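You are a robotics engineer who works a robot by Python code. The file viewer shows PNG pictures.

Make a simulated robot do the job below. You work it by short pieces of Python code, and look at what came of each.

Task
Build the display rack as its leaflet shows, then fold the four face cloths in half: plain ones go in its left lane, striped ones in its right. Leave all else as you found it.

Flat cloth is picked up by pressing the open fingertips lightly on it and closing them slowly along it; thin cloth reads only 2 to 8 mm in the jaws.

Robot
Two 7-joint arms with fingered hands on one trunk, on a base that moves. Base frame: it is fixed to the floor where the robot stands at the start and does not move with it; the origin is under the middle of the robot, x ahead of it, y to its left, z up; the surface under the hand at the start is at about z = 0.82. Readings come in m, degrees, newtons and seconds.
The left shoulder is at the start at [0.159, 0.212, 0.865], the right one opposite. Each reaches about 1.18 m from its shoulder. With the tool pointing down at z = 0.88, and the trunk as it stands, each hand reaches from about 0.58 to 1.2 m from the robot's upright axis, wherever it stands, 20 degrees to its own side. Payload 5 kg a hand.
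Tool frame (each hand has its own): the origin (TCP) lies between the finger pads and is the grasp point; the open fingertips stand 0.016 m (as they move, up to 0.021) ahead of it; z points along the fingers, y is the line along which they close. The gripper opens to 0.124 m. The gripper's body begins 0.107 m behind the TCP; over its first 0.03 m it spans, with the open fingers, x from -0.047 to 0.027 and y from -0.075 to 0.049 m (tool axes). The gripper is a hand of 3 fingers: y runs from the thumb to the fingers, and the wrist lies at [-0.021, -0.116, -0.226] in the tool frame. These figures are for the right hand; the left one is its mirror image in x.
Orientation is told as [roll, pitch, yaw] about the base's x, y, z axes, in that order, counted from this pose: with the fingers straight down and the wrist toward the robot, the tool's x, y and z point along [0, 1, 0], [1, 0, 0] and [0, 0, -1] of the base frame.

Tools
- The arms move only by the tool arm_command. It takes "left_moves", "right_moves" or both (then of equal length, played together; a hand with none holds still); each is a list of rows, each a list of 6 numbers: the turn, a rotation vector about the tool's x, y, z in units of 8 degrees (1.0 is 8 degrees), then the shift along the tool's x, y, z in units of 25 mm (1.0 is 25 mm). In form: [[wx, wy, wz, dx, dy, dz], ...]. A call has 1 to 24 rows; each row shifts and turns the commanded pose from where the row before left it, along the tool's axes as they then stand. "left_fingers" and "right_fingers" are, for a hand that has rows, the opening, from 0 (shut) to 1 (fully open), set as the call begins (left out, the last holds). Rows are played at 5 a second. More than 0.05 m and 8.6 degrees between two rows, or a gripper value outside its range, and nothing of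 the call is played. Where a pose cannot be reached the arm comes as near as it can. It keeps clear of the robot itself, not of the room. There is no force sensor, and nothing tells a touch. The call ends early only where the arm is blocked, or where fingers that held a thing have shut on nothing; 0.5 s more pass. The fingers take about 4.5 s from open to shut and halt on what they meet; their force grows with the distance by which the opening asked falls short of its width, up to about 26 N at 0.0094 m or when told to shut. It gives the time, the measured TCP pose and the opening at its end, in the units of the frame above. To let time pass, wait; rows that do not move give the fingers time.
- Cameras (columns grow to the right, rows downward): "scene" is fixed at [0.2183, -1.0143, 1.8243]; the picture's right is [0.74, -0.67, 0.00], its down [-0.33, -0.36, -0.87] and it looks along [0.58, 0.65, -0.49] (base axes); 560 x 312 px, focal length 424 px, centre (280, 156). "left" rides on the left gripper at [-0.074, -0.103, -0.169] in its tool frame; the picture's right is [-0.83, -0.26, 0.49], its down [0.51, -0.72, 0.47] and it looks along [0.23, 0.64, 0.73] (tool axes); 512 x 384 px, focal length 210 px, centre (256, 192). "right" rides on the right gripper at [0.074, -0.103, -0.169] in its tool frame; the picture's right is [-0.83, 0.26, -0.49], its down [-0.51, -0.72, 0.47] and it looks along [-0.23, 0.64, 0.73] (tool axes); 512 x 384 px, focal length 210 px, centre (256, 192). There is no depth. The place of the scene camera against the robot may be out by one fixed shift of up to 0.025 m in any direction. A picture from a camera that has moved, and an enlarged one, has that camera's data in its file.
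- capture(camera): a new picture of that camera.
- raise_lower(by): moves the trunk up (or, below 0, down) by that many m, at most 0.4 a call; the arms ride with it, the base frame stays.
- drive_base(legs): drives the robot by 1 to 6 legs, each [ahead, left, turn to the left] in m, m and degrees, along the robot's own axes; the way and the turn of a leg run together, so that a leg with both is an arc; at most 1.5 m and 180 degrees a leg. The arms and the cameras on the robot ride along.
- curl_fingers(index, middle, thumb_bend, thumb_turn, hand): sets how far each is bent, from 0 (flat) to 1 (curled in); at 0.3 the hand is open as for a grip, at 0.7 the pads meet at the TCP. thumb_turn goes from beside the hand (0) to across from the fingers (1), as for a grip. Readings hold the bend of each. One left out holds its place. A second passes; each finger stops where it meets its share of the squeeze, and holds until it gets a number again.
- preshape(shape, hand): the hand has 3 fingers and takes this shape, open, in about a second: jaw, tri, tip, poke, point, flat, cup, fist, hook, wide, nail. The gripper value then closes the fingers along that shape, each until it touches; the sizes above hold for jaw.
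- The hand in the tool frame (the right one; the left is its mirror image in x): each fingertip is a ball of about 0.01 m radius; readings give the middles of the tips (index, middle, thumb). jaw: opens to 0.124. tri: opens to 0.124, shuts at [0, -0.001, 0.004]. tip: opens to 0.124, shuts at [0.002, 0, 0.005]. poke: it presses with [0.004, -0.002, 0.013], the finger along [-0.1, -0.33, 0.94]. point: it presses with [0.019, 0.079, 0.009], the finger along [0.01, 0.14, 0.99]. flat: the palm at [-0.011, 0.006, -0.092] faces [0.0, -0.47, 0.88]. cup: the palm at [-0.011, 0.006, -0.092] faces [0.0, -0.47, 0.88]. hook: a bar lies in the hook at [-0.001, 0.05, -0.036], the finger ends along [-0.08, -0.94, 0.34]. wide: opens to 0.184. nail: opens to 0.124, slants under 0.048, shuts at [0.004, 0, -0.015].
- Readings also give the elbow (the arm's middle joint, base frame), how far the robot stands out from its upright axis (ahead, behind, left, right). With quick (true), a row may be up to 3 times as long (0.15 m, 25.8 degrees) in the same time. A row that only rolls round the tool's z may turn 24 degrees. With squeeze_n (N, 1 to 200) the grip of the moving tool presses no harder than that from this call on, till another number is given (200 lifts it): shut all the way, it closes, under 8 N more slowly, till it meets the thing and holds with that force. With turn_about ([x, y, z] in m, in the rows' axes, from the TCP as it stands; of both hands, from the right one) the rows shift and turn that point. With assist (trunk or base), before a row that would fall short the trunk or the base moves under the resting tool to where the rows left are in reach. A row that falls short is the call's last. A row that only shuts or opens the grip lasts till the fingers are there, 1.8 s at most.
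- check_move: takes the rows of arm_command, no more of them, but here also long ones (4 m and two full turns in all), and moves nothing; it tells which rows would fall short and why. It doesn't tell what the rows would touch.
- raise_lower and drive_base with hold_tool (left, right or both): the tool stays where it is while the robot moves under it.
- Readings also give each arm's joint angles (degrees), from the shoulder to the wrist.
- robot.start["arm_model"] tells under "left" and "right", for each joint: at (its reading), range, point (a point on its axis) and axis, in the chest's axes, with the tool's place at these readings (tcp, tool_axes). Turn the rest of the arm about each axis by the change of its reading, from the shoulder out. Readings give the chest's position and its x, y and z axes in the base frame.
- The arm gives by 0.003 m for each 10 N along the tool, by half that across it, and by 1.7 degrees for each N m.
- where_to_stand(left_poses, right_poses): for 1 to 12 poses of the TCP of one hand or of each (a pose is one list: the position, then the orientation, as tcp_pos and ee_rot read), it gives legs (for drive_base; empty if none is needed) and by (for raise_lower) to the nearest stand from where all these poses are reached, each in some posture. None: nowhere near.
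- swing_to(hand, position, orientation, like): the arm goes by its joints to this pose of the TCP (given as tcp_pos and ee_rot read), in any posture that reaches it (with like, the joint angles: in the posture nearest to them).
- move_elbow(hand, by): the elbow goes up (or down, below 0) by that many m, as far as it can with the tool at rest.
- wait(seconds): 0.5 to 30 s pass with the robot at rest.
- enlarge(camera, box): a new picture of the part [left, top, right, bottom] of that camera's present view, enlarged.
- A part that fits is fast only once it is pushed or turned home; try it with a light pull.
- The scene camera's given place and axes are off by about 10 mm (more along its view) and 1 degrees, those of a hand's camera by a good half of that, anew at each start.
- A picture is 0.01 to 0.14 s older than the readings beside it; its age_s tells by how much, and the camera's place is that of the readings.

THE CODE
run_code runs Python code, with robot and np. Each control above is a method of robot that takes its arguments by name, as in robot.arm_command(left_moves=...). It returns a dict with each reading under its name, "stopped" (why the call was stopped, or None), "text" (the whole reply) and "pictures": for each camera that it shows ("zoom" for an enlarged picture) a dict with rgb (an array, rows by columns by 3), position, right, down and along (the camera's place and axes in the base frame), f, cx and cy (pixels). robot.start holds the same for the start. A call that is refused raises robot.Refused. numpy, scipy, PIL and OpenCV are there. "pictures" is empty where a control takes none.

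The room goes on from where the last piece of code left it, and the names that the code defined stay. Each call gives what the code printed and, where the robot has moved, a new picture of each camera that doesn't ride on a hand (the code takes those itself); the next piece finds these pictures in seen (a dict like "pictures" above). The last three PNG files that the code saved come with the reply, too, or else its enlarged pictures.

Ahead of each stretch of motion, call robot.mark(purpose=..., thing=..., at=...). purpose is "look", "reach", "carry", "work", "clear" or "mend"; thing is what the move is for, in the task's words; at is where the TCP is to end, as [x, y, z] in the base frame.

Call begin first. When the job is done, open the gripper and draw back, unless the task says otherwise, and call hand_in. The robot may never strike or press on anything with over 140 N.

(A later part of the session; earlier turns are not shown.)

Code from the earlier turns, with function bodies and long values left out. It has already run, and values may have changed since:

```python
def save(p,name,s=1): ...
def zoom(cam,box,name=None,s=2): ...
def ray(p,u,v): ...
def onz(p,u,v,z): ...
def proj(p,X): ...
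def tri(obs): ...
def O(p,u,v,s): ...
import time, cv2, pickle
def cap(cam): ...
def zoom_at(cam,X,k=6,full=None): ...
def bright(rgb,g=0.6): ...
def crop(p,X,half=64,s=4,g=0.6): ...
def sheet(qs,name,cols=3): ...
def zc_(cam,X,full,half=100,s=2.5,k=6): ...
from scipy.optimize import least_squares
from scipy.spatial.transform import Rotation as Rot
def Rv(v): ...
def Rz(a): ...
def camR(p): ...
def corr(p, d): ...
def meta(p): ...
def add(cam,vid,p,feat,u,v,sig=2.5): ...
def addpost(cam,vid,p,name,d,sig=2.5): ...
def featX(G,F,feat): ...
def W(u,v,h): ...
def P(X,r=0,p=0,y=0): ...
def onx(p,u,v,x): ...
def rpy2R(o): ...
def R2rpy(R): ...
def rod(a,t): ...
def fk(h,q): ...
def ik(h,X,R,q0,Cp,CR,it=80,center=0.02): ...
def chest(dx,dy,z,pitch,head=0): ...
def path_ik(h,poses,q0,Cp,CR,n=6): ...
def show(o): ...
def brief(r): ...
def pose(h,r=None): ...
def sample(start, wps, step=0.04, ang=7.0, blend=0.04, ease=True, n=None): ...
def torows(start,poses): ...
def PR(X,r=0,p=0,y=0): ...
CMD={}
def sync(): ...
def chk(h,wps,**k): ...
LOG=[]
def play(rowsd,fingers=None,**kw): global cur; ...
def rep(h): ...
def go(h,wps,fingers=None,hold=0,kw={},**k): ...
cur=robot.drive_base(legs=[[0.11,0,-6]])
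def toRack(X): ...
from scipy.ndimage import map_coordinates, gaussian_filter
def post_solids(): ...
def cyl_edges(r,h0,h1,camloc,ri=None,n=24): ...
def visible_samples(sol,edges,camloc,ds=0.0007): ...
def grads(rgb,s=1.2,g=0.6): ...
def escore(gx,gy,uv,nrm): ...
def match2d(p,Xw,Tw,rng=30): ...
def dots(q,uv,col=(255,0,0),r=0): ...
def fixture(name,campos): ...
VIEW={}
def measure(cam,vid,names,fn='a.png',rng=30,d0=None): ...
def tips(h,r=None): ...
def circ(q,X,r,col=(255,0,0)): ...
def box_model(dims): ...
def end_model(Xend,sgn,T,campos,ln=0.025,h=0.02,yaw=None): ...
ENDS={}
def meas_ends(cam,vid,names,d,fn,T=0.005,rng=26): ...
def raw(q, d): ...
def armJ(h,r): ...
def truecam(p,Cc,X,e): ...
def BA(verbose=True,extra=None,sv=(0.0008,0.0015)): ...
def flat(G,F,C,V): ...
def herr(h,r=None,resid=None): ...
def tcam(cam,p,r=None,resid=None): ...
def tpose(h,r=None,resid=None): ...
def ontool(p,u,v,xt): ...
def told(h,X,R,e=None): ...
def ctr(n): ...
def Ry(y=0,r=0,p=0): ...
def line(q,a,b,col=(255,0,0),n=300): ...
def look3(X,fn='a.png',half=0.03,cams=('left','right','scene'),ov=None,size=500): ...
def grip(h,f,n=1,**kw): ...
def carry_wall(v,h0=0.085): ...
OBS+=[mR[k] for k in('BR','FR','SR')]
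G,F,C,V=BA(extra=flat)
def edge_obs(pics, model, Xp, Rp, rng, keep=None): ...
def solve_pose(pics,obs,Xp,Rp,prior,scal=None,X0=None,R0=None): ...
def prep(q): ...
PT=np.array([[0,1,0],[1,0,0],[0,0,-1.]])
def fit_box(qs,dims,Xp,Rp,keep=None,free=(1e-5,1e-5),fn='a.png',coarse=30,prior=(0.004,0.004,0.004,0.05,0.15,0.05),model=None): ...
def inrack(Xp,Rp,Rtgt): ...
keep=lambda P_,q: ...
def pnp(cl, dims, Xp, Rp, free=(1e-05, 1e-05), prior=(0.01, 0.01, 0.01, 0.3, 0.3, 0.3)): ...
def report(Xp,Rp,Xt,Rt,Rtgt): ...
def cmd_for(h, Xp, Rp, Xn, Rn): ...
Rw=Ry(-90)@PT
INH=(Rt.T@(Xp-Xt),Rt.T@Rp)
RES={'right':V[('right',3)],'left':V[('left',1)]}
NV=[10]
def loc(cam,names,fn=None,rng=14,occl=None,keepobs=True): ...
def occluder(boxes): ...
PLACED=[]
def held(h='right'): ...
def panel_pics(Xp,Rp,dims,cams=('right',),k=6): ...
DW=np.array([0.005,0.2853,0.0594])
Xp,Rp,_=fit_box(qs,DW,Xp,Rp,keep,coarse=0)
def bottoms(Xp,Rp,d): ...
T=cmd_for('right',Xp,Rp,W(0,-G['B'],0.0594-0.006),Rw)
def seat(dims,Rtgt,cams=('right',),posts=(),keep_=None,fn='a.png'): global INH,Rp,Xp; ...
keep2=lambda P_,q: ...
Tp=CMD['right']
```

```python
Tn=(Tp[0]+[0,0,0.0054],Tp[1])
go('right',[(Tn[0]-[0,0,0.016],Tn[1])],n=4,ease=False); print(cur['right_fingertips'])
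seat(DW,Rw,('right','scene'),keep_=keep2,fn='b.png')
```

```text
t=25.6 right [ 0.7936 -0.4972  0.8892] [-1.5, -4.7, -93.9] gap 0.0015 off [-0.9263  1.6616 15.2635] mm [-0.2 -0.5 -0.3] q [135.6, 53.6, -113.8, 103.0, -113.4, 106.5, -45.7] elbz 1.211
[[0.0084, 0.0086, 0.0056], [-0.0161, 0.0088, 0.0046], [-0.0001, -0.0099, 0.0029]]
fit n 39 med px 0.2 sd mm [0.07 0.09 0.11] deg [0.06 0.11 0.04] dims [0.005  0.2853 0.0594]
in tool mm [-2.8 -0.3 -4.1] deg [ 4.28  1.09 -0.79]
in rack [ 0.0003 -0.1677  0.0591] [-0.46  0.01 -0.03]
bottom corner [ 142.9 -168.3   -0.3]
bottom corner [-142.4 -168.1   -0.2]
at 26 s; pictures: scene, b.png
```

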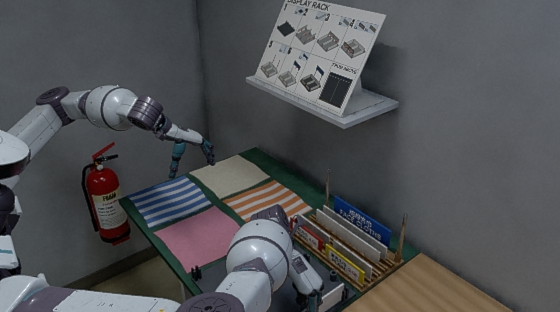

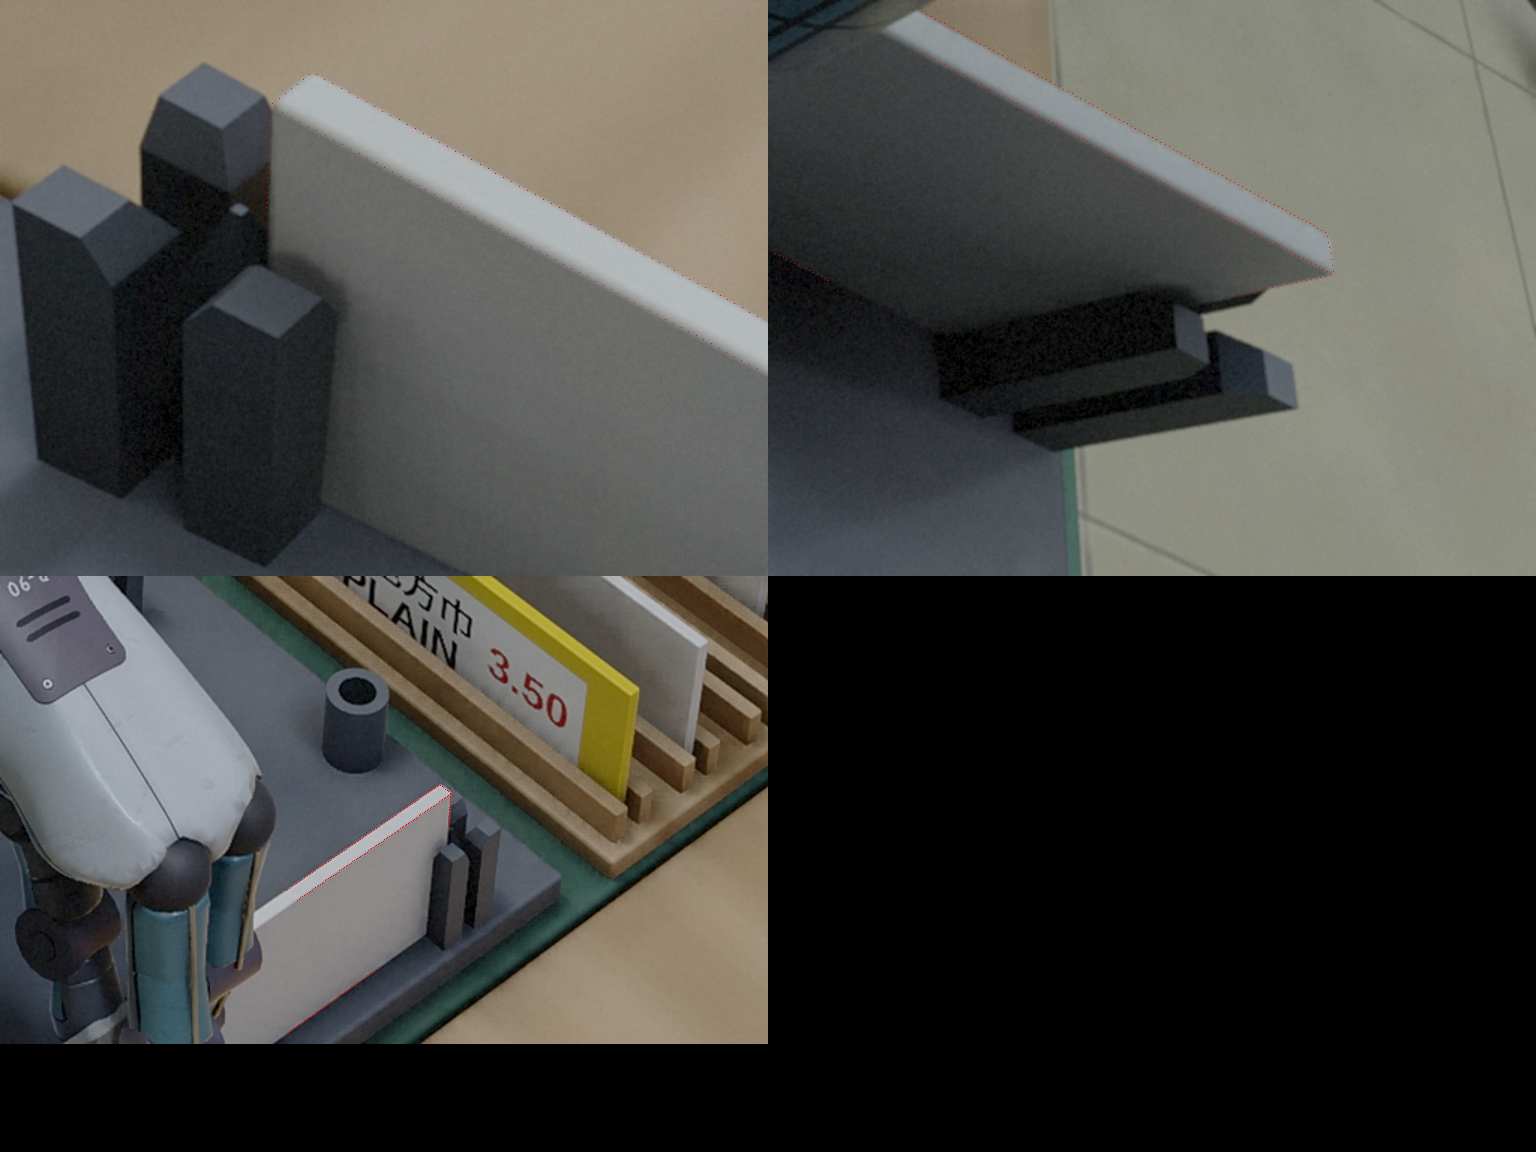

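```python
go('right',[(Tn[0]+[0,0,0.004],Tn[1])],n=4,ease=False)
seat(DW,Rw,('right','scene'),posts=['BR','FR'],keep_=keep2,fn='b.png')
```

```text
t=26.9 right [ 0.7935 -0.4977  0.8944] [-2.1, -4.5, -93.8] gap 0.001 off [-1.0263  1.1616  0.4635] mm [ 0.   0.1 -0.2] q [136.1, 53.8, -113.4, 103.3, -112.9, 107.2, -46.3] elbz 1.213
BR [-1.2  0.4] q 2.28; FR [-0.2  0.4] q 2.55; 
resid [ 0.5 -0.4 -0.4] [-0.01 -0.11 -0.08] px [ 0.  -0.1 -0.1  0.1]
fit n 39 med px 0.2 sd mm [0.06 0.1  0.09] deg [0.05 0.22 0.03] dims [0.005  0.2853 0.0594]
in tool mm [-2.6 -0.9 -2.9] deg [ 4.27  0.81 -0.66]
in rack [ 0.0003 -0.1679  0.0631] [-0.27  0.87 -0.13]
bottom corner [ 142.1 -168.5    1.6]
bottom corner [-143.2 -167.9    5.9]
at 27 s; pictures: scene, b.png
```

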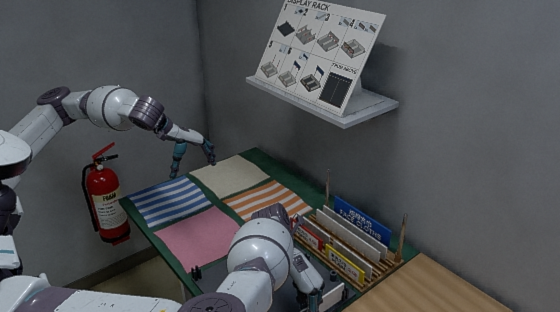

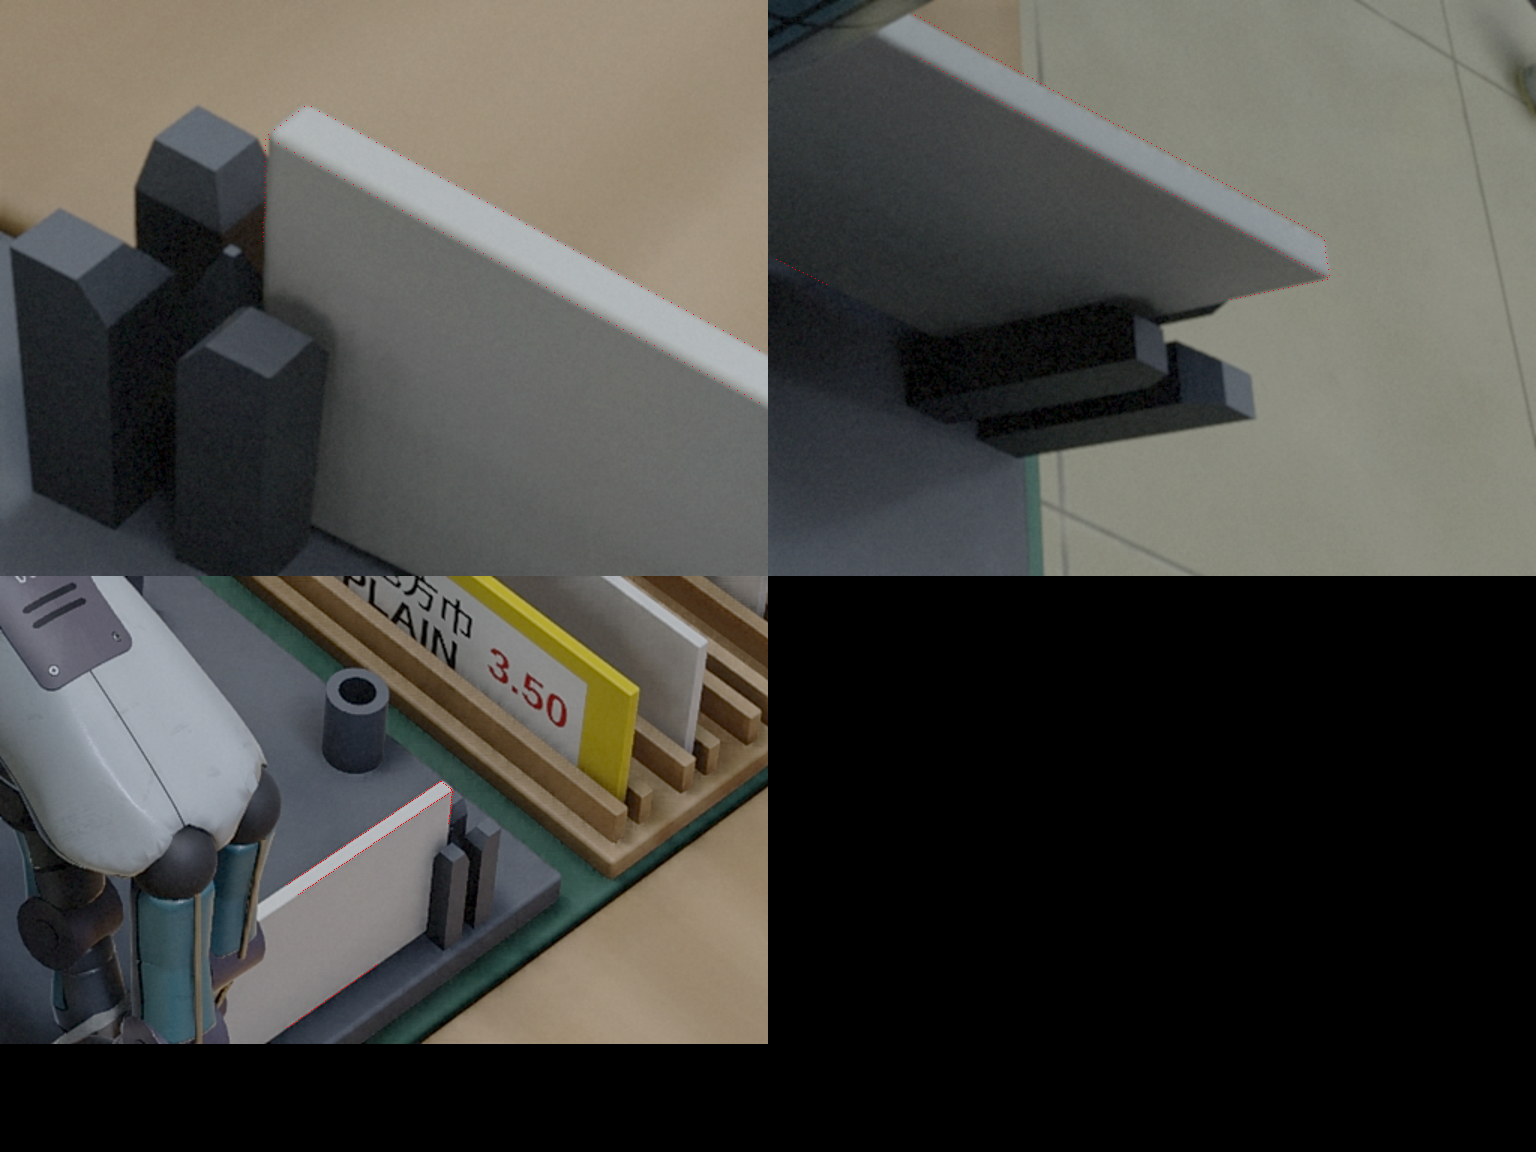

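```python
go('right',[(Tn[0]-[0,0,0.003],Tn[1])],n=2,ease=False)
robot.mark(purpose='clear',thing='first long wall',at=list(Tn[0]+[0,0,0.04]))
grip('right',0.10)
PLACED.append((W(0,-G['B'],0.06),Rw,DW))
def go2(wl,wr,fl=None,fr=None,kw={},hold=0,**k):
    n=max(len(sample(CMD['left'],wl,**k)),len(sample(CMD['right'],wr,**k))) if 'n' not in k else k.pop('n')
    pl=sample(CMD['left'],wl,n=n,**k); pr=sample(CMD['right'],wr,n=n,**k)
    ok=play({'left':torows(CMD['left'],pl)+[[0]*6]*hold,'right':torows(CMD['right'],pr)+[[0]*6]*hold},{'left':fl,'right':fr},**kw)
    CMD['left'],CMD['right']=pl[-1],pr[-1]; rep('left'); rep('right')
    if not ok: sync()
    return ok
def chk2(wl,wr,**k):
    n=min(24,max(len(sample(CMD['left'],wl,**k)),len(sample(CMD['right'],wr,**k))))
    print(n,robot.check_move(left_moves=torows(CMD['left'],sample(CMD['left'],wl,n=n,**k)),right_moves=torows(CMD['right'],sample(CMD['right'],wr,n=n,**k)))['text'])
def Rr(p=0,y=0,r=0): return Rz(G['yaw'])@rpy2R([r,p,y])
eH=herr('right',VIEW[('right',2)]['r'],V[('right',2)])[1]
Xg=ctr('w2')+Rz(G['yaw'])@[-0.0012,0.0025,-0.0054]; Rg=Rr(-12); Tg=told('right',Xg,Rg,eH)
X0,R0_=CMD['right']; hov=(Tg[0]+[0,0,0.03],Tg[1])
wr=[(X0+[0,0,0.045],R0_),(X0+[0.03,0.02,0.075],Ry(-80)),(Tg[0]+[-0.03,-0.01,0.08],Rr(-10,-8)),hov]
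wl=[PR([0.80,0.24,1.06],y=-25)]
robot.mark(purpose='reach',thing='second long wall',at=list(Tg[0]))
go2(wl,wr,step=0.032,blend=0.025)
```

```text
t=27.5 right [ 0.7935 -0.4975  0.8902] [-1.9, -4.5, -93.9] gap 0.001 off [-1.0263  1.3616  3.2635] mm [-0.  -0.1 -0.3] q [135.6, 53.7, -113.4, 103.2, -113.2, 106.9, -46.0] elbz 1.211
t=28.8 right [ 0.7935 -0.4978  0.887 ] [-2.1, -4.5, -93.8] gap 0.0135 off [-1.0263  1.0616  0.0635] mm [ 0.   0.1 -0.2] q [135.5, 53.7, -113.5, 103.1, -113.2, 106.8, -46.0] elbz 1.21
[[0.0083, 0.0162, 0.0048], [-0.0167, 0.0161, 0.0047], [0.0003, -0.0168, 0.003]]
t=33.0 left [0.7989 0.2406 1.0612] [0.1, -0.1, -24.8] gap 0.1237 off [-1.1  0.6  1.2] mm [ 0.  -0.1  0.2] q [127.4, 75.5, -77.7, 122.0, 82.1, -71.1, 29.8] elbz 1.176
t=33.0 right [ 1.1242 -0.3503  0.914 ] [-0.1, -12.0, -3.4] gap 0.0107 off [-0.8615  1.1789  0.9054] mm [-0.1 -0.2 -0.3] q [129.0, 35.9, -107.7, 69.3, -115.6, 39.4, -131.1] elbz 1.19
at 33 s; pictures: scene
```

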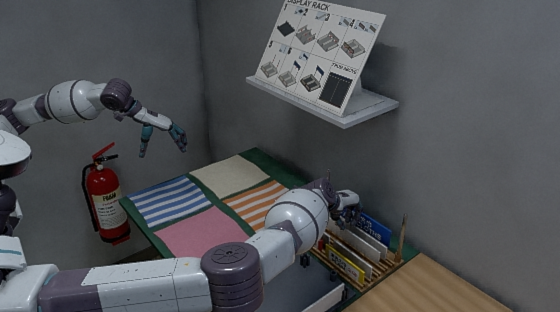

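```python
for k in ENDS: ENDS[k]=F[k].copy()
def loc_ends(cam,names,fn='a.png',rng=16,keepobs=False,T=0.005):
    full=cap(cam); fc=tcam(cam,full,resid=RES[cam]); qs=[]; ob=[]; NV[0]+=1; vid=NV[0]
    VIEW[(cam,vid)]=dict(r={k:v for k,v in cur.items() if k!='pictures'})
    for n in names:
        Xw,Tw=end_model(F[n],1 if n[-1]=='+' else -1,T,fc['position']); uv0=proj(fc,Xw.mean(0))
        if not(8<uv0[0]<504 and 8<uv0[1]<376): continue
        z=zoom_at(cam,uv0,min(6,130/np.ptp(proj(fc,Xw),axis=0).max()),full); zc=tcam(cam,z,resid=RES[cam]); sh,ql,uv=match2d(zc,Xw,Tw,rng)
        u,v=proj(zc,F[n])+sh; print(n,sh.round(1),round(ql,2),end='; ')
        if ql>1.8: ob.append((cam,vid,meta(z),u,v,('free',n),1.0))
        half=int(max(40,np.ptp(uv,axis=0).max()*0.7)); q=crop(zc,uv.mean(0)+sh,half,125/half)
        dots(q,(uv+sh-[zc['cx'],zc['cy']])*125/half+[q['cx'],q['cy']]); q['rgb']=cv2.resize(q['rgb'],(250,250)); qs.append(q)
    if fn: sheet(qs,fn,cols=min(6,len(qs)))
    f=lambda x:np.r_[np.ravel([(proj(tcam(cam,o[2],resid=x),F[o[5][1]])-o[3:5])/o[6] for o in ob]),x/np.r_[[0.001]*3,[0.003]*3]]
    s=least_squares(f,RES[cam],loss='cauchy',x_scale=1e-3); RES[cam]=s.x
    print('\nresid',(s.x[:3]*1000).round(1),np.degrees(s.x[3:]).round(2),'px',s.fun[:-6].round(1))
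    if keepobs: OBS.extend(ob)
RES['right']=V[('right',2)].copy()
loc_ends('right',['w2+','w3+','sign+','bL+','bL-','bR+','bR-','red+','yel+','w2-'])
def tips_rel(h,X0):
    Xt,Rt=tpose(h,resid=RES[h]); return ((Xt+np.array(cur[h+'_fingertips'])@Rt.T-X0)@Rz(G['yaw'])*1000).round(1)
print(cur['right_fingertips']); print(tips_rel('right',ctr('w2')))
```

```text
w2+ [-8.4 -0.8] 3.71; w3+ [-9.  -0.9] 3.32; sign+ [-6.6 -1.9] 2.14; bL- [-7.4  8. ] 3.04; bR+ [-5.1  3.5] 2.43; w2- [-2.4  2.4] 4.42; 
resid [ 0.9 -1.   0.1] [ 0.01  0.04 -0.03] px [-0.5  0.2  0.8 -0.1 -0.4  0.   0.4 -4.3  0.1 -0.3 -0.1  0.5]
[[0.0091, 0.0147, 0.0053], [-0.0148, 0.0159, 0.0053], [-0.0002, -0.0168, 0.0042]]
[[ 14.4  12.   23. ]
 [ 15.5 -11.9  23.3]
 [-16.7   2.8  17.5]]
at 33 s; pictures: a.png
```

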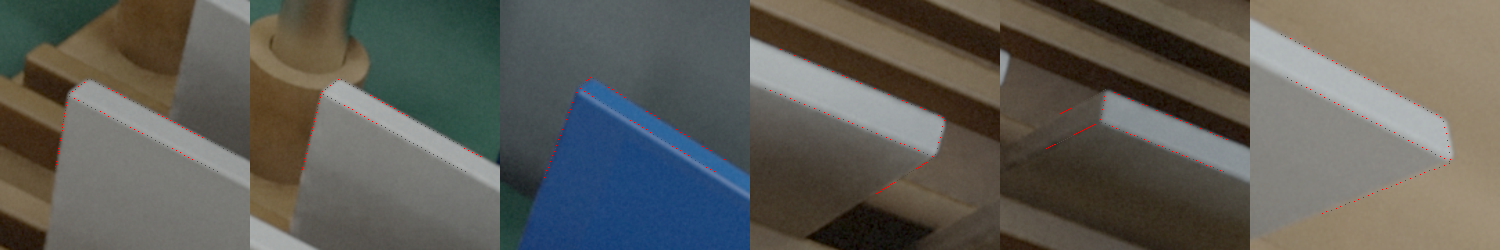

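```python
X0,R0_=CMD['right']
go('right',[(X0+[0.0003,0,-0.030],R0_)],step=0.012)
print(tips_rel('right',ctr('w2')))
grip('right',0); print(tips_rel('right',ctr('w2')))
def carry_wall(v,tilt,h0=0.085):
    X0,R0_=CMD['right']; up=X0+[-0.001,0,0.03]; Rh=Rr(tilt,-90); Xh=W(0.0025,v,0.112)-[0.001,0.001,0.003]
    mid=X0+[-0.012,0,h0]; m2=mid+(Xh-mid)*0.25; m2[2]=mid[2]+0.005; m3=mid+(Xh-mid)*0.9; m3[2]=mid[2]-0.005
    return [(up,R0_),(mid,R0_),(m2,Rr(tilt,-12)),(m3,Rr(tilt,-85)),(Xh,Rh)]
wp=carry_wall(G['B'],-10); chk('right',wp,step=0.03,blend=0.02)
```

```text
t=34.2 right [ 1.1246 -0.3506  0.8845] [-0.1, -12.1, -3.4] gap 0.0107 off [-0.7615  0.8789  1.4054] mm [-0.1 -0.3 -0.3] q [127.7, 35.4, -109.4, 68.7, -117.3, 37.1, -128.9] elbz 1.1789
[[ 14.9  11.8  -6.5]
 [ 15.9 -12.1  -6.2]
 [-16.2   2.6 -12.1]]
t=35.4 right [ 1.1243 -0.351   0.8836] [-0.1, -11.9, -3.4] gap 0.0018 off [-1.0615  0.4789  0.5054] mm [-0.1 -0.1 -0.3] q [127.7, 35.4, -109.3, 68.7, -117.2, 37.3, -129.0] elbz 1.1789
[[0.0094, 0.0109, 0.0038], [-0.0154, 0.0099, 0.0046], [-0.0003, -0.0092, 0.0027]]
[[ 10.6  11.7  -6.8]
 [  9.6 -13.1  -7.7]
 [ -9.4   2.   -9.9]]
20 rows; every row is in reach
right fingertips at the last pose, as now bent (base frame): [[0.82, -0.171, 0.942], [0.796, -0.17, 0.941], [0.812, -0.152, 0.94]]
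at 35 s; pictures: scene
```

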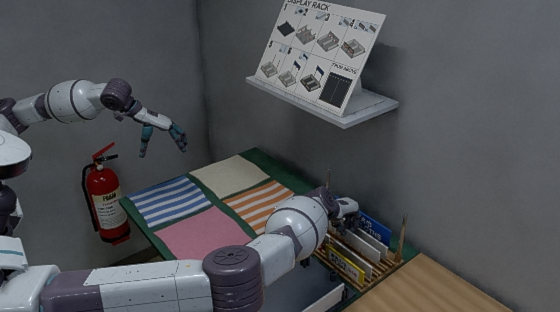

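```python
Xt,Rt=tpose('right',resid=RES['right']); INH=(Rt.T@(ctr('w2')-Xt),Rt.T@Ry()@PT)
robot.mark(purpose='carry',thing='second long wall',at=list(W(0,G['B'],0.055)))
go('right',wp,step=0.028,blend=0.02)
RES['right']=V[('right',3)].copy()
Xp,Rp=held(); full=loc('right',['BL','FL','BM','FM','SL'],'b.png',rng=24,occl=occluder([(Xp,Rp,DW)]+PLACED)); save(full,'c.png',1.5)
Xp,Rp=held(); qs=panel_pics(Xp,Rp,DW,('right','left'))
Xp,Rp,_=fit_box(qs,DW,Xp,Rp,keep,coarse=20); Xt,Rt=tpose('right',resid=RES['right']); report(Xp,Rp,Xt,Rt,Rw); bottoms(Xp,Rp,DW)
```

```text
t=40.1 right [ 0.8113 -0.1599  0.9445] [0.1, -9.8, -93.0] gap 0.0015 off [-0.5909  1.1783 -0.2536] mm [ 0.2 -0.1  0.1] q [148.5, 13.5, -123.6, 98.4, -82.5, 106.0, -19.8] elbz 1.3419
BL [2.8 7.8] q 2.52; FL [ 3.  -2.2] q 2.66; BM [-2.5  8.5] q 2.53; FM [23.9 -7. ] q 1.32; 
resid [1.4 0.  0.9] [-0.27 -0.25 -0.01] px [-0.1  0.1 -0.1  0.   0.2 -0.4]
fit n 54 med px 0.51 sd mm [0.11 0.16 0.12] deg [0.07 0.11 0.07] dims [0.005  0.2853 0.0594]
in tool mm [-9.5 -1.3 -9.8] deg [ 9.36  4.04 -1.92]
in rack [-0.0072  0.1726  0.1204] [-0.71 -4.49  2.53]
bottom corner [139.5 178.3  72.3]
bottom corner [-144.6  165.6   50. ]
at 40 s; pictures: scene, b.png, c.png, a.png
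```

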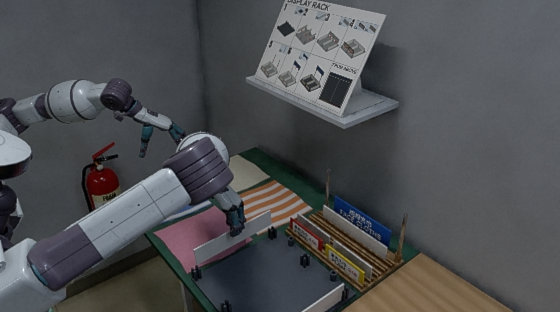

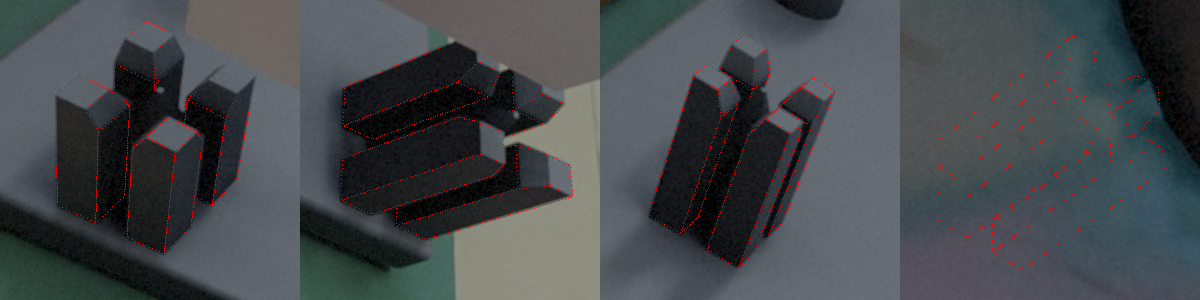

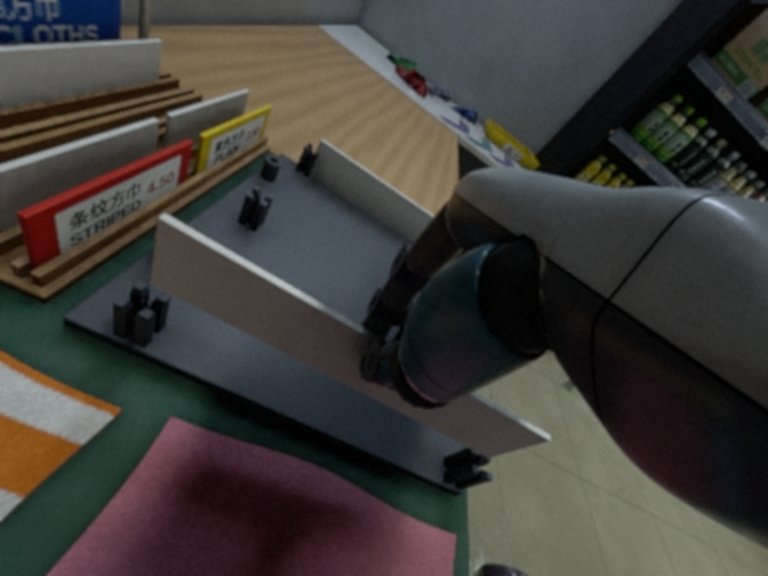

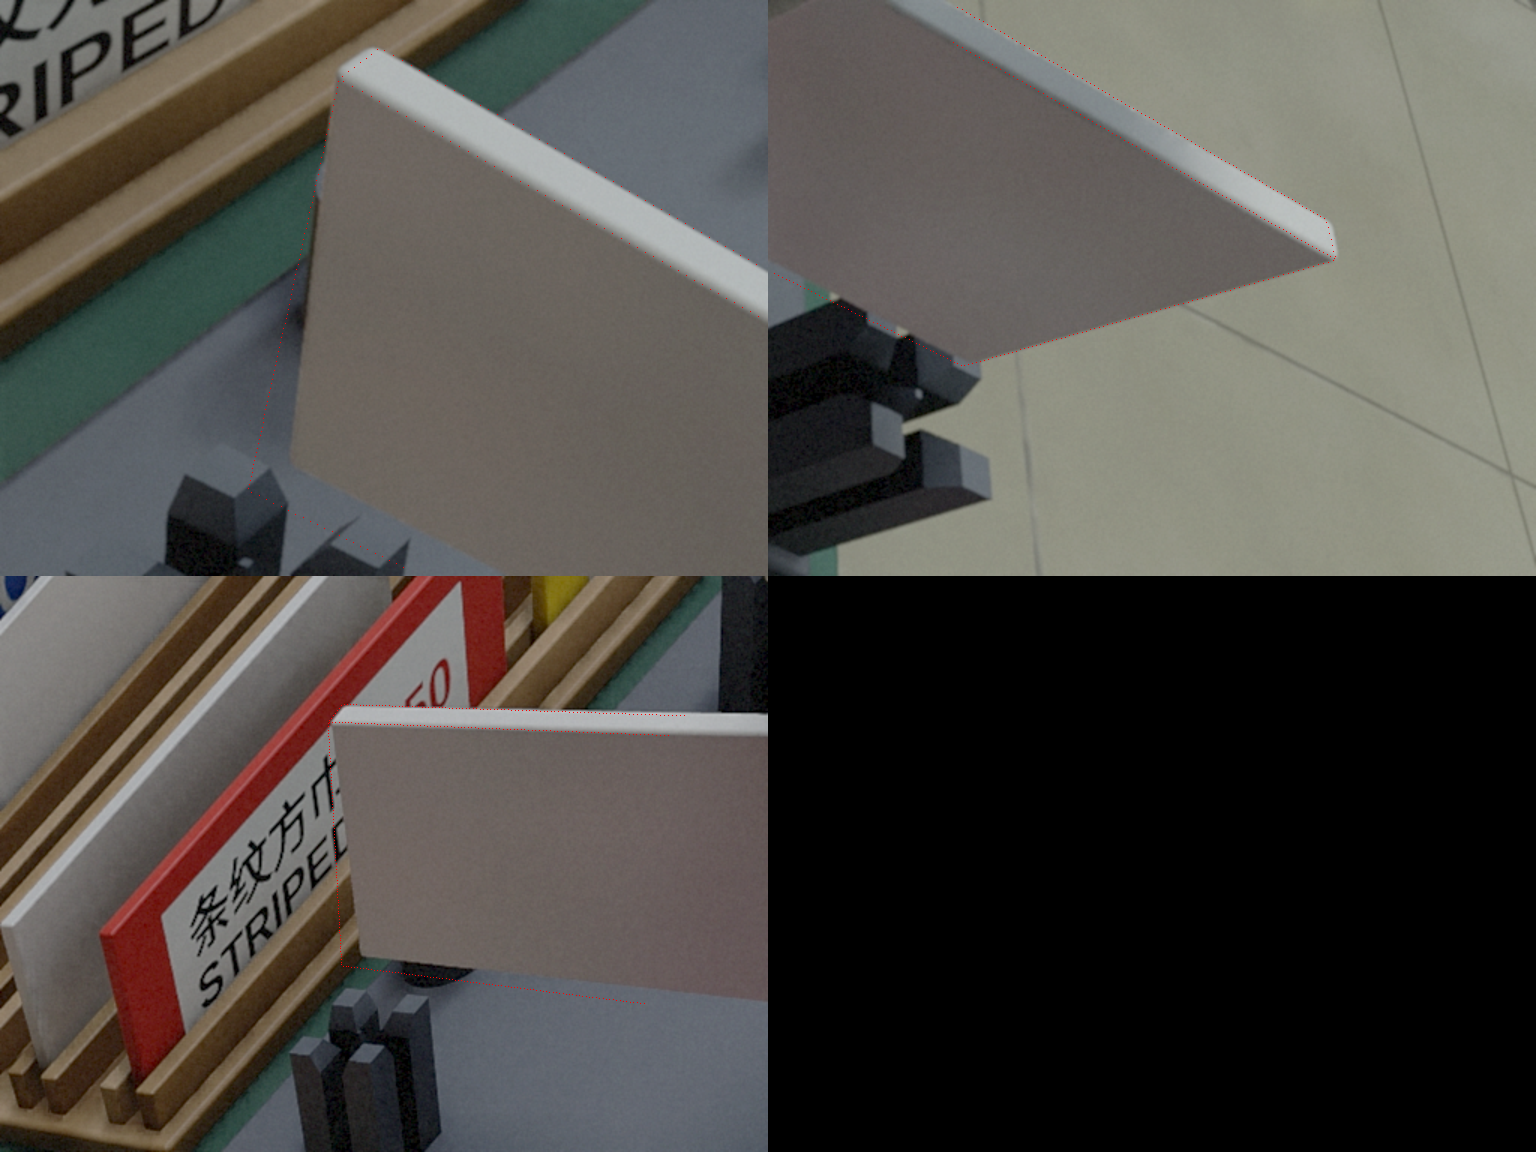

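```python
def global_fit(qs,mod,Xp,Rp,keep,sd=(0.002,0.003,0.003,0.03,0.08,0.02),seed=0,pop=400):
    rng=np.random.default_rng(seed); data=[]
    for q in qs:
        cl=Rp.T@(q['position']-Xp); Pp,T=visible_samples(*mod(cl),cl,ds=0.001); uv=proj(q,Pp@Rp.T+Xp); H_,W_=q['rgb'].shape[:2]
        m=(uv[:,0]>20)&(uv[:,0]<W_-20)&(uv[:,1]>20)&(uv[:,1]<H_-20)
        if keep: m&=keep(Pp,q)
        Pp,T=Pp[m],T[m]
        if len(Pp)<10: continue
        i=np.linspace(0,len(Pp)-1,min(len(Pp),110)).astype(int); Pp,T=Pp[i],T[i]
        t=proj(q,(Pp+T*1e-4)@Rp.T+Xp)-proj(q,Pp@Rp.T+Xp); t/=np.linalg.norm(t,axis=1)[:,None]
        gx,gy=grads(q['rgb'],1.3); J=[(gx*gx).sum(-1),(gx*gy).sum(-1),(gy*gy).sum(-1)]; mag=np.sqrt(J[0]+J[2]); w=np.tanh(np.maximum(mag-0.005,0)/0.012)/(mag**2+1e-9)
        data.append((q,Pp,np.c_[-t[:,1],t[:,0]],{s:[gaussian_filter(j*w,s) for j in J] for s in(7,3.5,1.5)}))
    def score(xs,s):
        Rs=Rp@Rot.from_rotvec(xs[:,3:]).as_matrix(); Xs=Xp+xs[:,:3]@Rp.T; tot=0
        for q,Pp,n,Js in data:
            uv=proj(q,np.einsum('kij,nj->kni',Rs,Pp)+Xs[:,None]); H_,W_=q['rgb'].shape[:2]
            i=np.clip(uv[...,1].astype(int),0,H_-1); j=np.clip(uv[...,0].astype(int),0,W_-1); a,b,c=[M[i,j] for M in Js[s]]
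            tot=tot+np.sqrt(np.maximum((a-c)*(n[:,0]**2-n[:,1]**2)+4*b*n[:,0]*n[:,1],0)+1e-3).mean(1)
        return tot/len(data)-0.002*((xs/np.array(sd))**2).sum(1)
    best=[]
    for tr in range(4):
        mu=np.zeros(6); Cv=np.diag(np.array(sd)**2)
        for s,nit in((7,5),(3.5,7),(1.5,8)):
            for it in range(nit):
                xs=rng.multivariate_normal(mu,Cv,pop); sc=score(xs,s); el=xs[np.argsort(-sc)[:pop//10]]
                Cv=0.3*Cv+0.7*((el-mu).T@(el-mu)/len(el)); mu=el.mean(0)
        best.append((score(mu[None],1.5)[0],mu))
    best.sort(key=lambda a:-a[0]); print('global',[round(b[0],3) for b in best]); x=best[0][1]
    return Xp+Rp@x[:3],Rp@Rv(x[3:])
def measure_held(dims,Rtgt,cams,posts=(),keep_=None,fn='a.png',glob=True,rng=20):
    global Xp,Rp,INH
    Xp,Rp=held()
    if posts: loc('right',posts,'b.png',rng=rng,occl=occluder([(Xp,Rp,dims)]+PLACED)); Xp,Rp=held()
    qs=panel_pics(Xp,Rp,dims,cams); k=keep_ or keep
    if glob: Xp,Rp=global_fit(qs,lambda cl:box_model(dims),Xp,Rp,k)
    Xp,Rp,_=fit_box(qs,dims,Xp,Rp,k,coarse=0,fn=fn); Xt,Rt=tpose('right',resid=RES['right']); report(Xp,Rp,Xt,Rt,Rtgt); bottoms(Xp,Rp,dims)
    INH=(Rt.T@(Xp-Xt),Rt.T@Rp)
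t0=time.time(); measure_held(DW,Rw,('right','scene')); print(time.time()-t0)
```

```text
global [np.float64(0.872), np.float64(0.871), np.float64(0.871), np.float64(0.87)]
fit n 59 med px 0.24 sd mm [0.05 0.08 0.06] deg [0.03 0.07 0.03] dims [0.005  0.2853 0.0594]
in tool mm [-3.8  1.2 -5.9] deg [7.71 1.   0.4 ]
in rack [-0.0014  0.1694  0.1171] [-2.35 -1.66 -0.05]
bottom corner [142.9 167.   61.9]
bottom corner [-142.3  167.    53.6]
5.366743326187134
at 40 s; pictures: a.png
```

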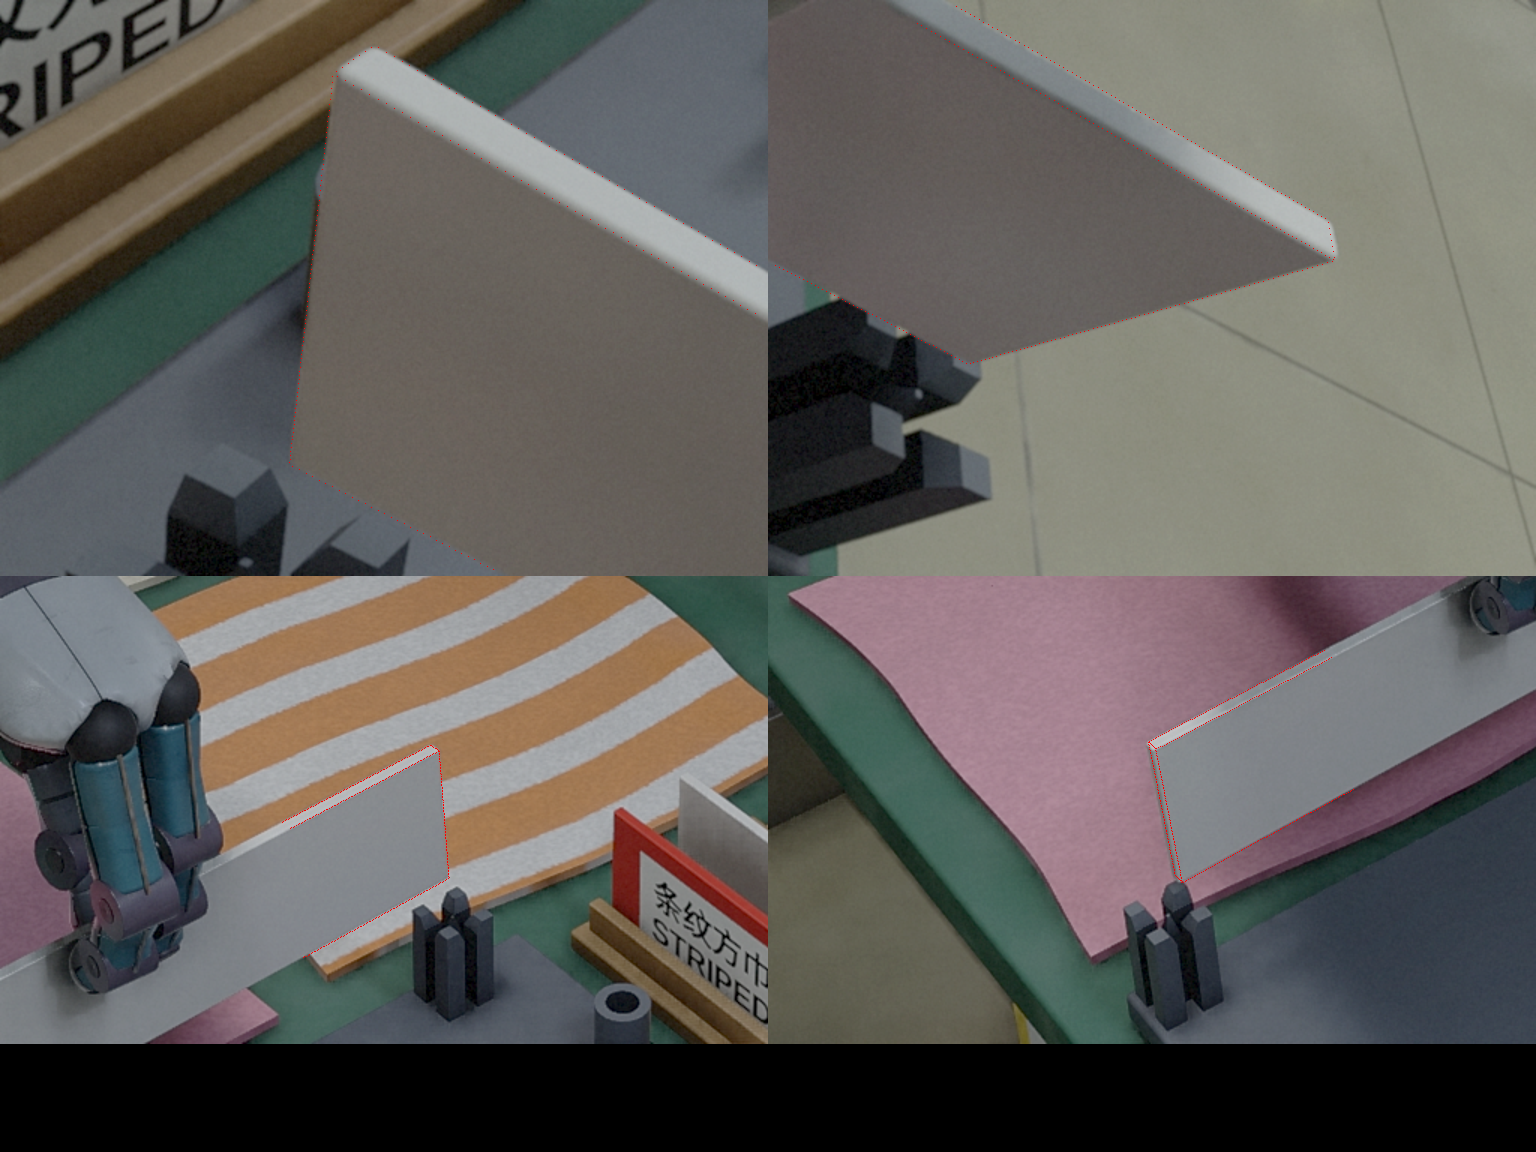

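```python
def insert(u,v,Rtgt,over=0.0,H=0.0594,h='right',step=0.009):
    T1=cmd_for(h,Xp,Rp,W(u,v,G['hp']+H+0.004),Rtgt); T2=cmd_for(h,Xp,Rp,W(u,v,H-over),Rtgt)
    p1=sample(CMD[h],[T1],step=0.008,ang=2,ease=False); p2=sample(T1,[T2],step=step)
    ok=play({h:torows(CMD[h],p1+p2)}); CMD[h]=T2; rep(h); return ok
robot.mark(purpose='work',thing='second long wall into the left posts',at=list(W(0,G['B'],0.055)))
insert(0,G['B'],Rw,0.0)
measure_held(DW,Rw,('right','scene'),posts=['BL','FL','BM'],keep_=keep2,glob=False,rng=12)
```

```text
t=42.3 right [ 0.8124 -0.1603  0.8872] [-1.5, -7.8, -92.8] gap 0.0015 off [-0.6187  1.6559  0.2797] mm [-0.2 -0.2 -0. ] q [143.7, 13.8, -124.5, 97.2, -84.6, 102.9, -19.4] elbz 1.305
BL [-0.2 -2.4] q 2.08; FL [ 1.3 -0.3] q 2.74; BM [ 0.8 -2.5] q 1.87; 
resid [1.3 0.  0.4] [-0.24 -0.21  0.01] px [-0.   0.1 -0.1  0.1  0.1 -0.3]
fit n 45 med px 0.22 sd mm [0.07 0.12 0.08] deg [0.04 0.13 0.04] dims [0.005  0.2853 0.0594]
in tool mm [-3.7  1.1 -6. ] deg [7.51 1.   0.34]
in rack [-0.      0.169   0.0594] [-0.52 -0.02  0.  ]
bottom corner [142.7 168.5   0.1]
bottom corner [-142.6  168.4   -0. ]
at 42 s; pictures: scene, b.png, a.png
```

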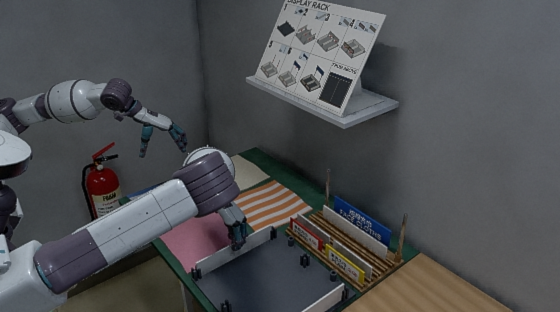

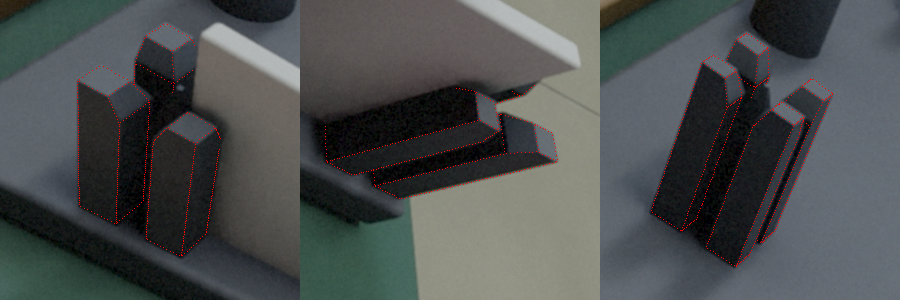

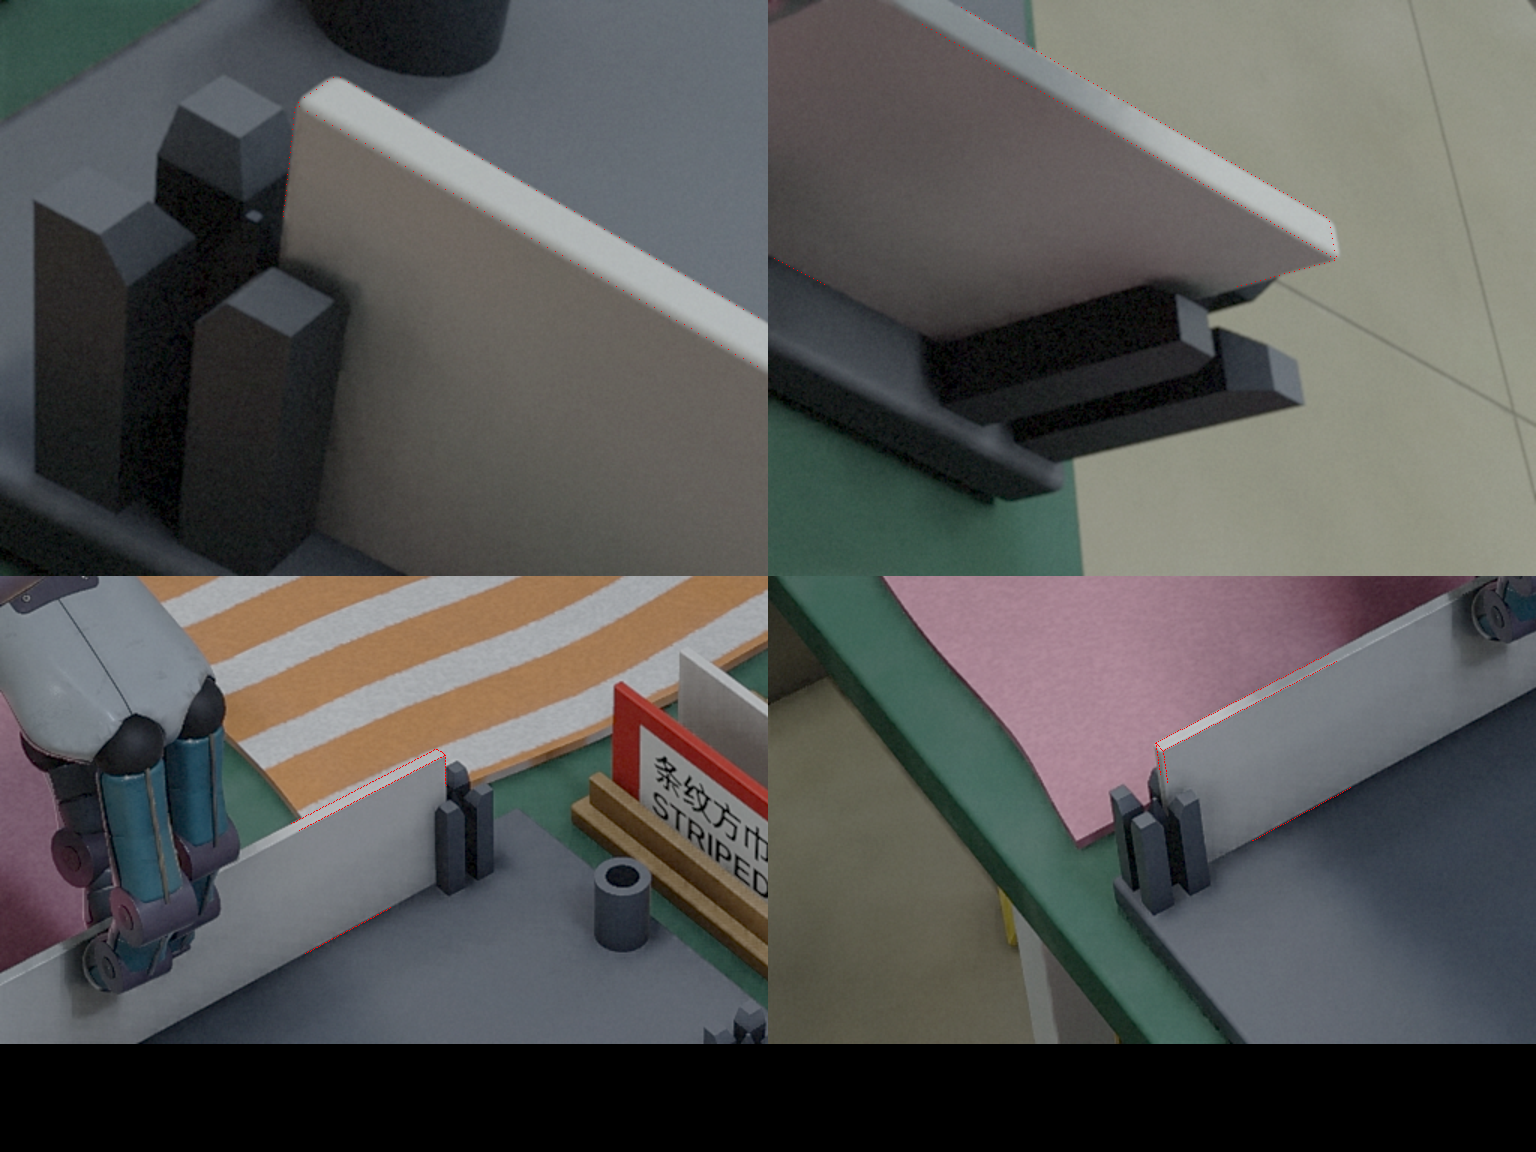

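```python
def seat_release(f,name,over=0.003):
    X0,R0_=CMD['right']; go('right',[(X0-[0,0,over],R0_)],n=1,ease=False)
    robot.mark(purpose='clear',thing=name,at=list(X0+[0,0,0.04])); grip('right',f)
seat_release(0.13,'second long wall')
PLACED.append((W(0,G['B'],0.06),Rw,DW))
RES['right']=np.array([0.0009,-0.001,0.0001,0,0.0007,-0.0005]); eH=herr('right',LOG[-9],RES['right'])[1] if False else eH+[0.001,-0.0013,0,0,0,0]
Xg=ctr('w3')+Rz(G['yaw'])@[-0.0032,0.003,-0.012]; Rg=Rr(-28); Tg=told('right',Xg,Rg,eH)
X0,R0_=CMD['right']; hov=(Tg[0]+[-0.004,0,0.045],Tg[1])
wr=[(X0+[0,0,0.045],R0_),(X0+[0.03,-0.02,0.075],Rr(-10,-80)),(Tg[0]+[-0.04,0.015,0.075],Rr(-25,-8)),hov]
chk('right',wr+[Tg],step=0.032,blend=0.025)
robot.mark(purpose='reach',thing='third long wall',at=list(Tg[0]))
go('right',wr,step=0.032,blend=0.025)
loc_ends('right',['w3+','w3-','sign+','sign-','bL+','bR+','bR-','red+','yel+'])
print(cur['right_fingertips']); print(tips_rel('right',ctr('w3')))
look3(pose('right')[0]-[0,0,0.01],'b.png',half=0.06);
```

```text
t=42.8 right [ 0.8125 -0.1603  0.8867] [-1.4, -7.8, -92.8] gap 0.0015 off [-0.5187  1.6559  2.7797] mm [-0.2 -0.3  0. ] q [143.6, 13.8, -124.5, 97.1, -84.7, 102.8, -19.4] elbz 1.304
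t=44.1 right [ 0.8126 -0.1602  0.8839] [-1.5, -7.8, -92.8] gap 0.0185 off [-0.4187  1.7559 -0.0203] mm [-0.2 -0.2 -0. ] q [143.4, 13.7, -124.5, 97.1, -84.7, 102.7, -19.3] elbz 1.3032
[[0.0094, 0.018, 0.0041], [-0.0157, 0.0177, 0.005], [0.0003, -0.0189, 0.0031]]
19 rows; every row is in reach
right fingertips at the last pose, as now bent (base frame): [[1.173, -0.343, 0.882], [1.172, -0.368, 0.882], [1.139, -0.35, 0.866]]
t=48.1 right [ 1.1509 -0.3509  0.9223] [0.1, -27.8, -3.3] gap 0.019 off [-1.1981  0.3975  0.8152] mm [ 0.1 -0.  -0.1] q [134.2, 35.0, -122.4, 73.4, -148.8, 27.5, -91.7] elbz 1.2179
w3+ [-0.7  2. ] 2.96; w3- [-0.1  0.9] 3.36; sign+ [-2.1  5.6] 2.19; sign- [-6.4  4.5] 1.97; 
resid [ 0.9 -1.   0.6] [ 0.1  -0.05 -0.02] px [-0.2  0.3 -0.3  0.2  0.9 -3.3  5.4 -3.6]
[[0.0094, 0.018, 0.0041], [-0.0157, 0.0177, 0.005], [0.0003, -0.0189, 0.0031]]
[[  9.1  13.4  38.7]
 [  9.2 -11.7  37.6]
 [-24.    4.3  22.2]]
at 48 s; pictures: scene, a.png, b.png
```

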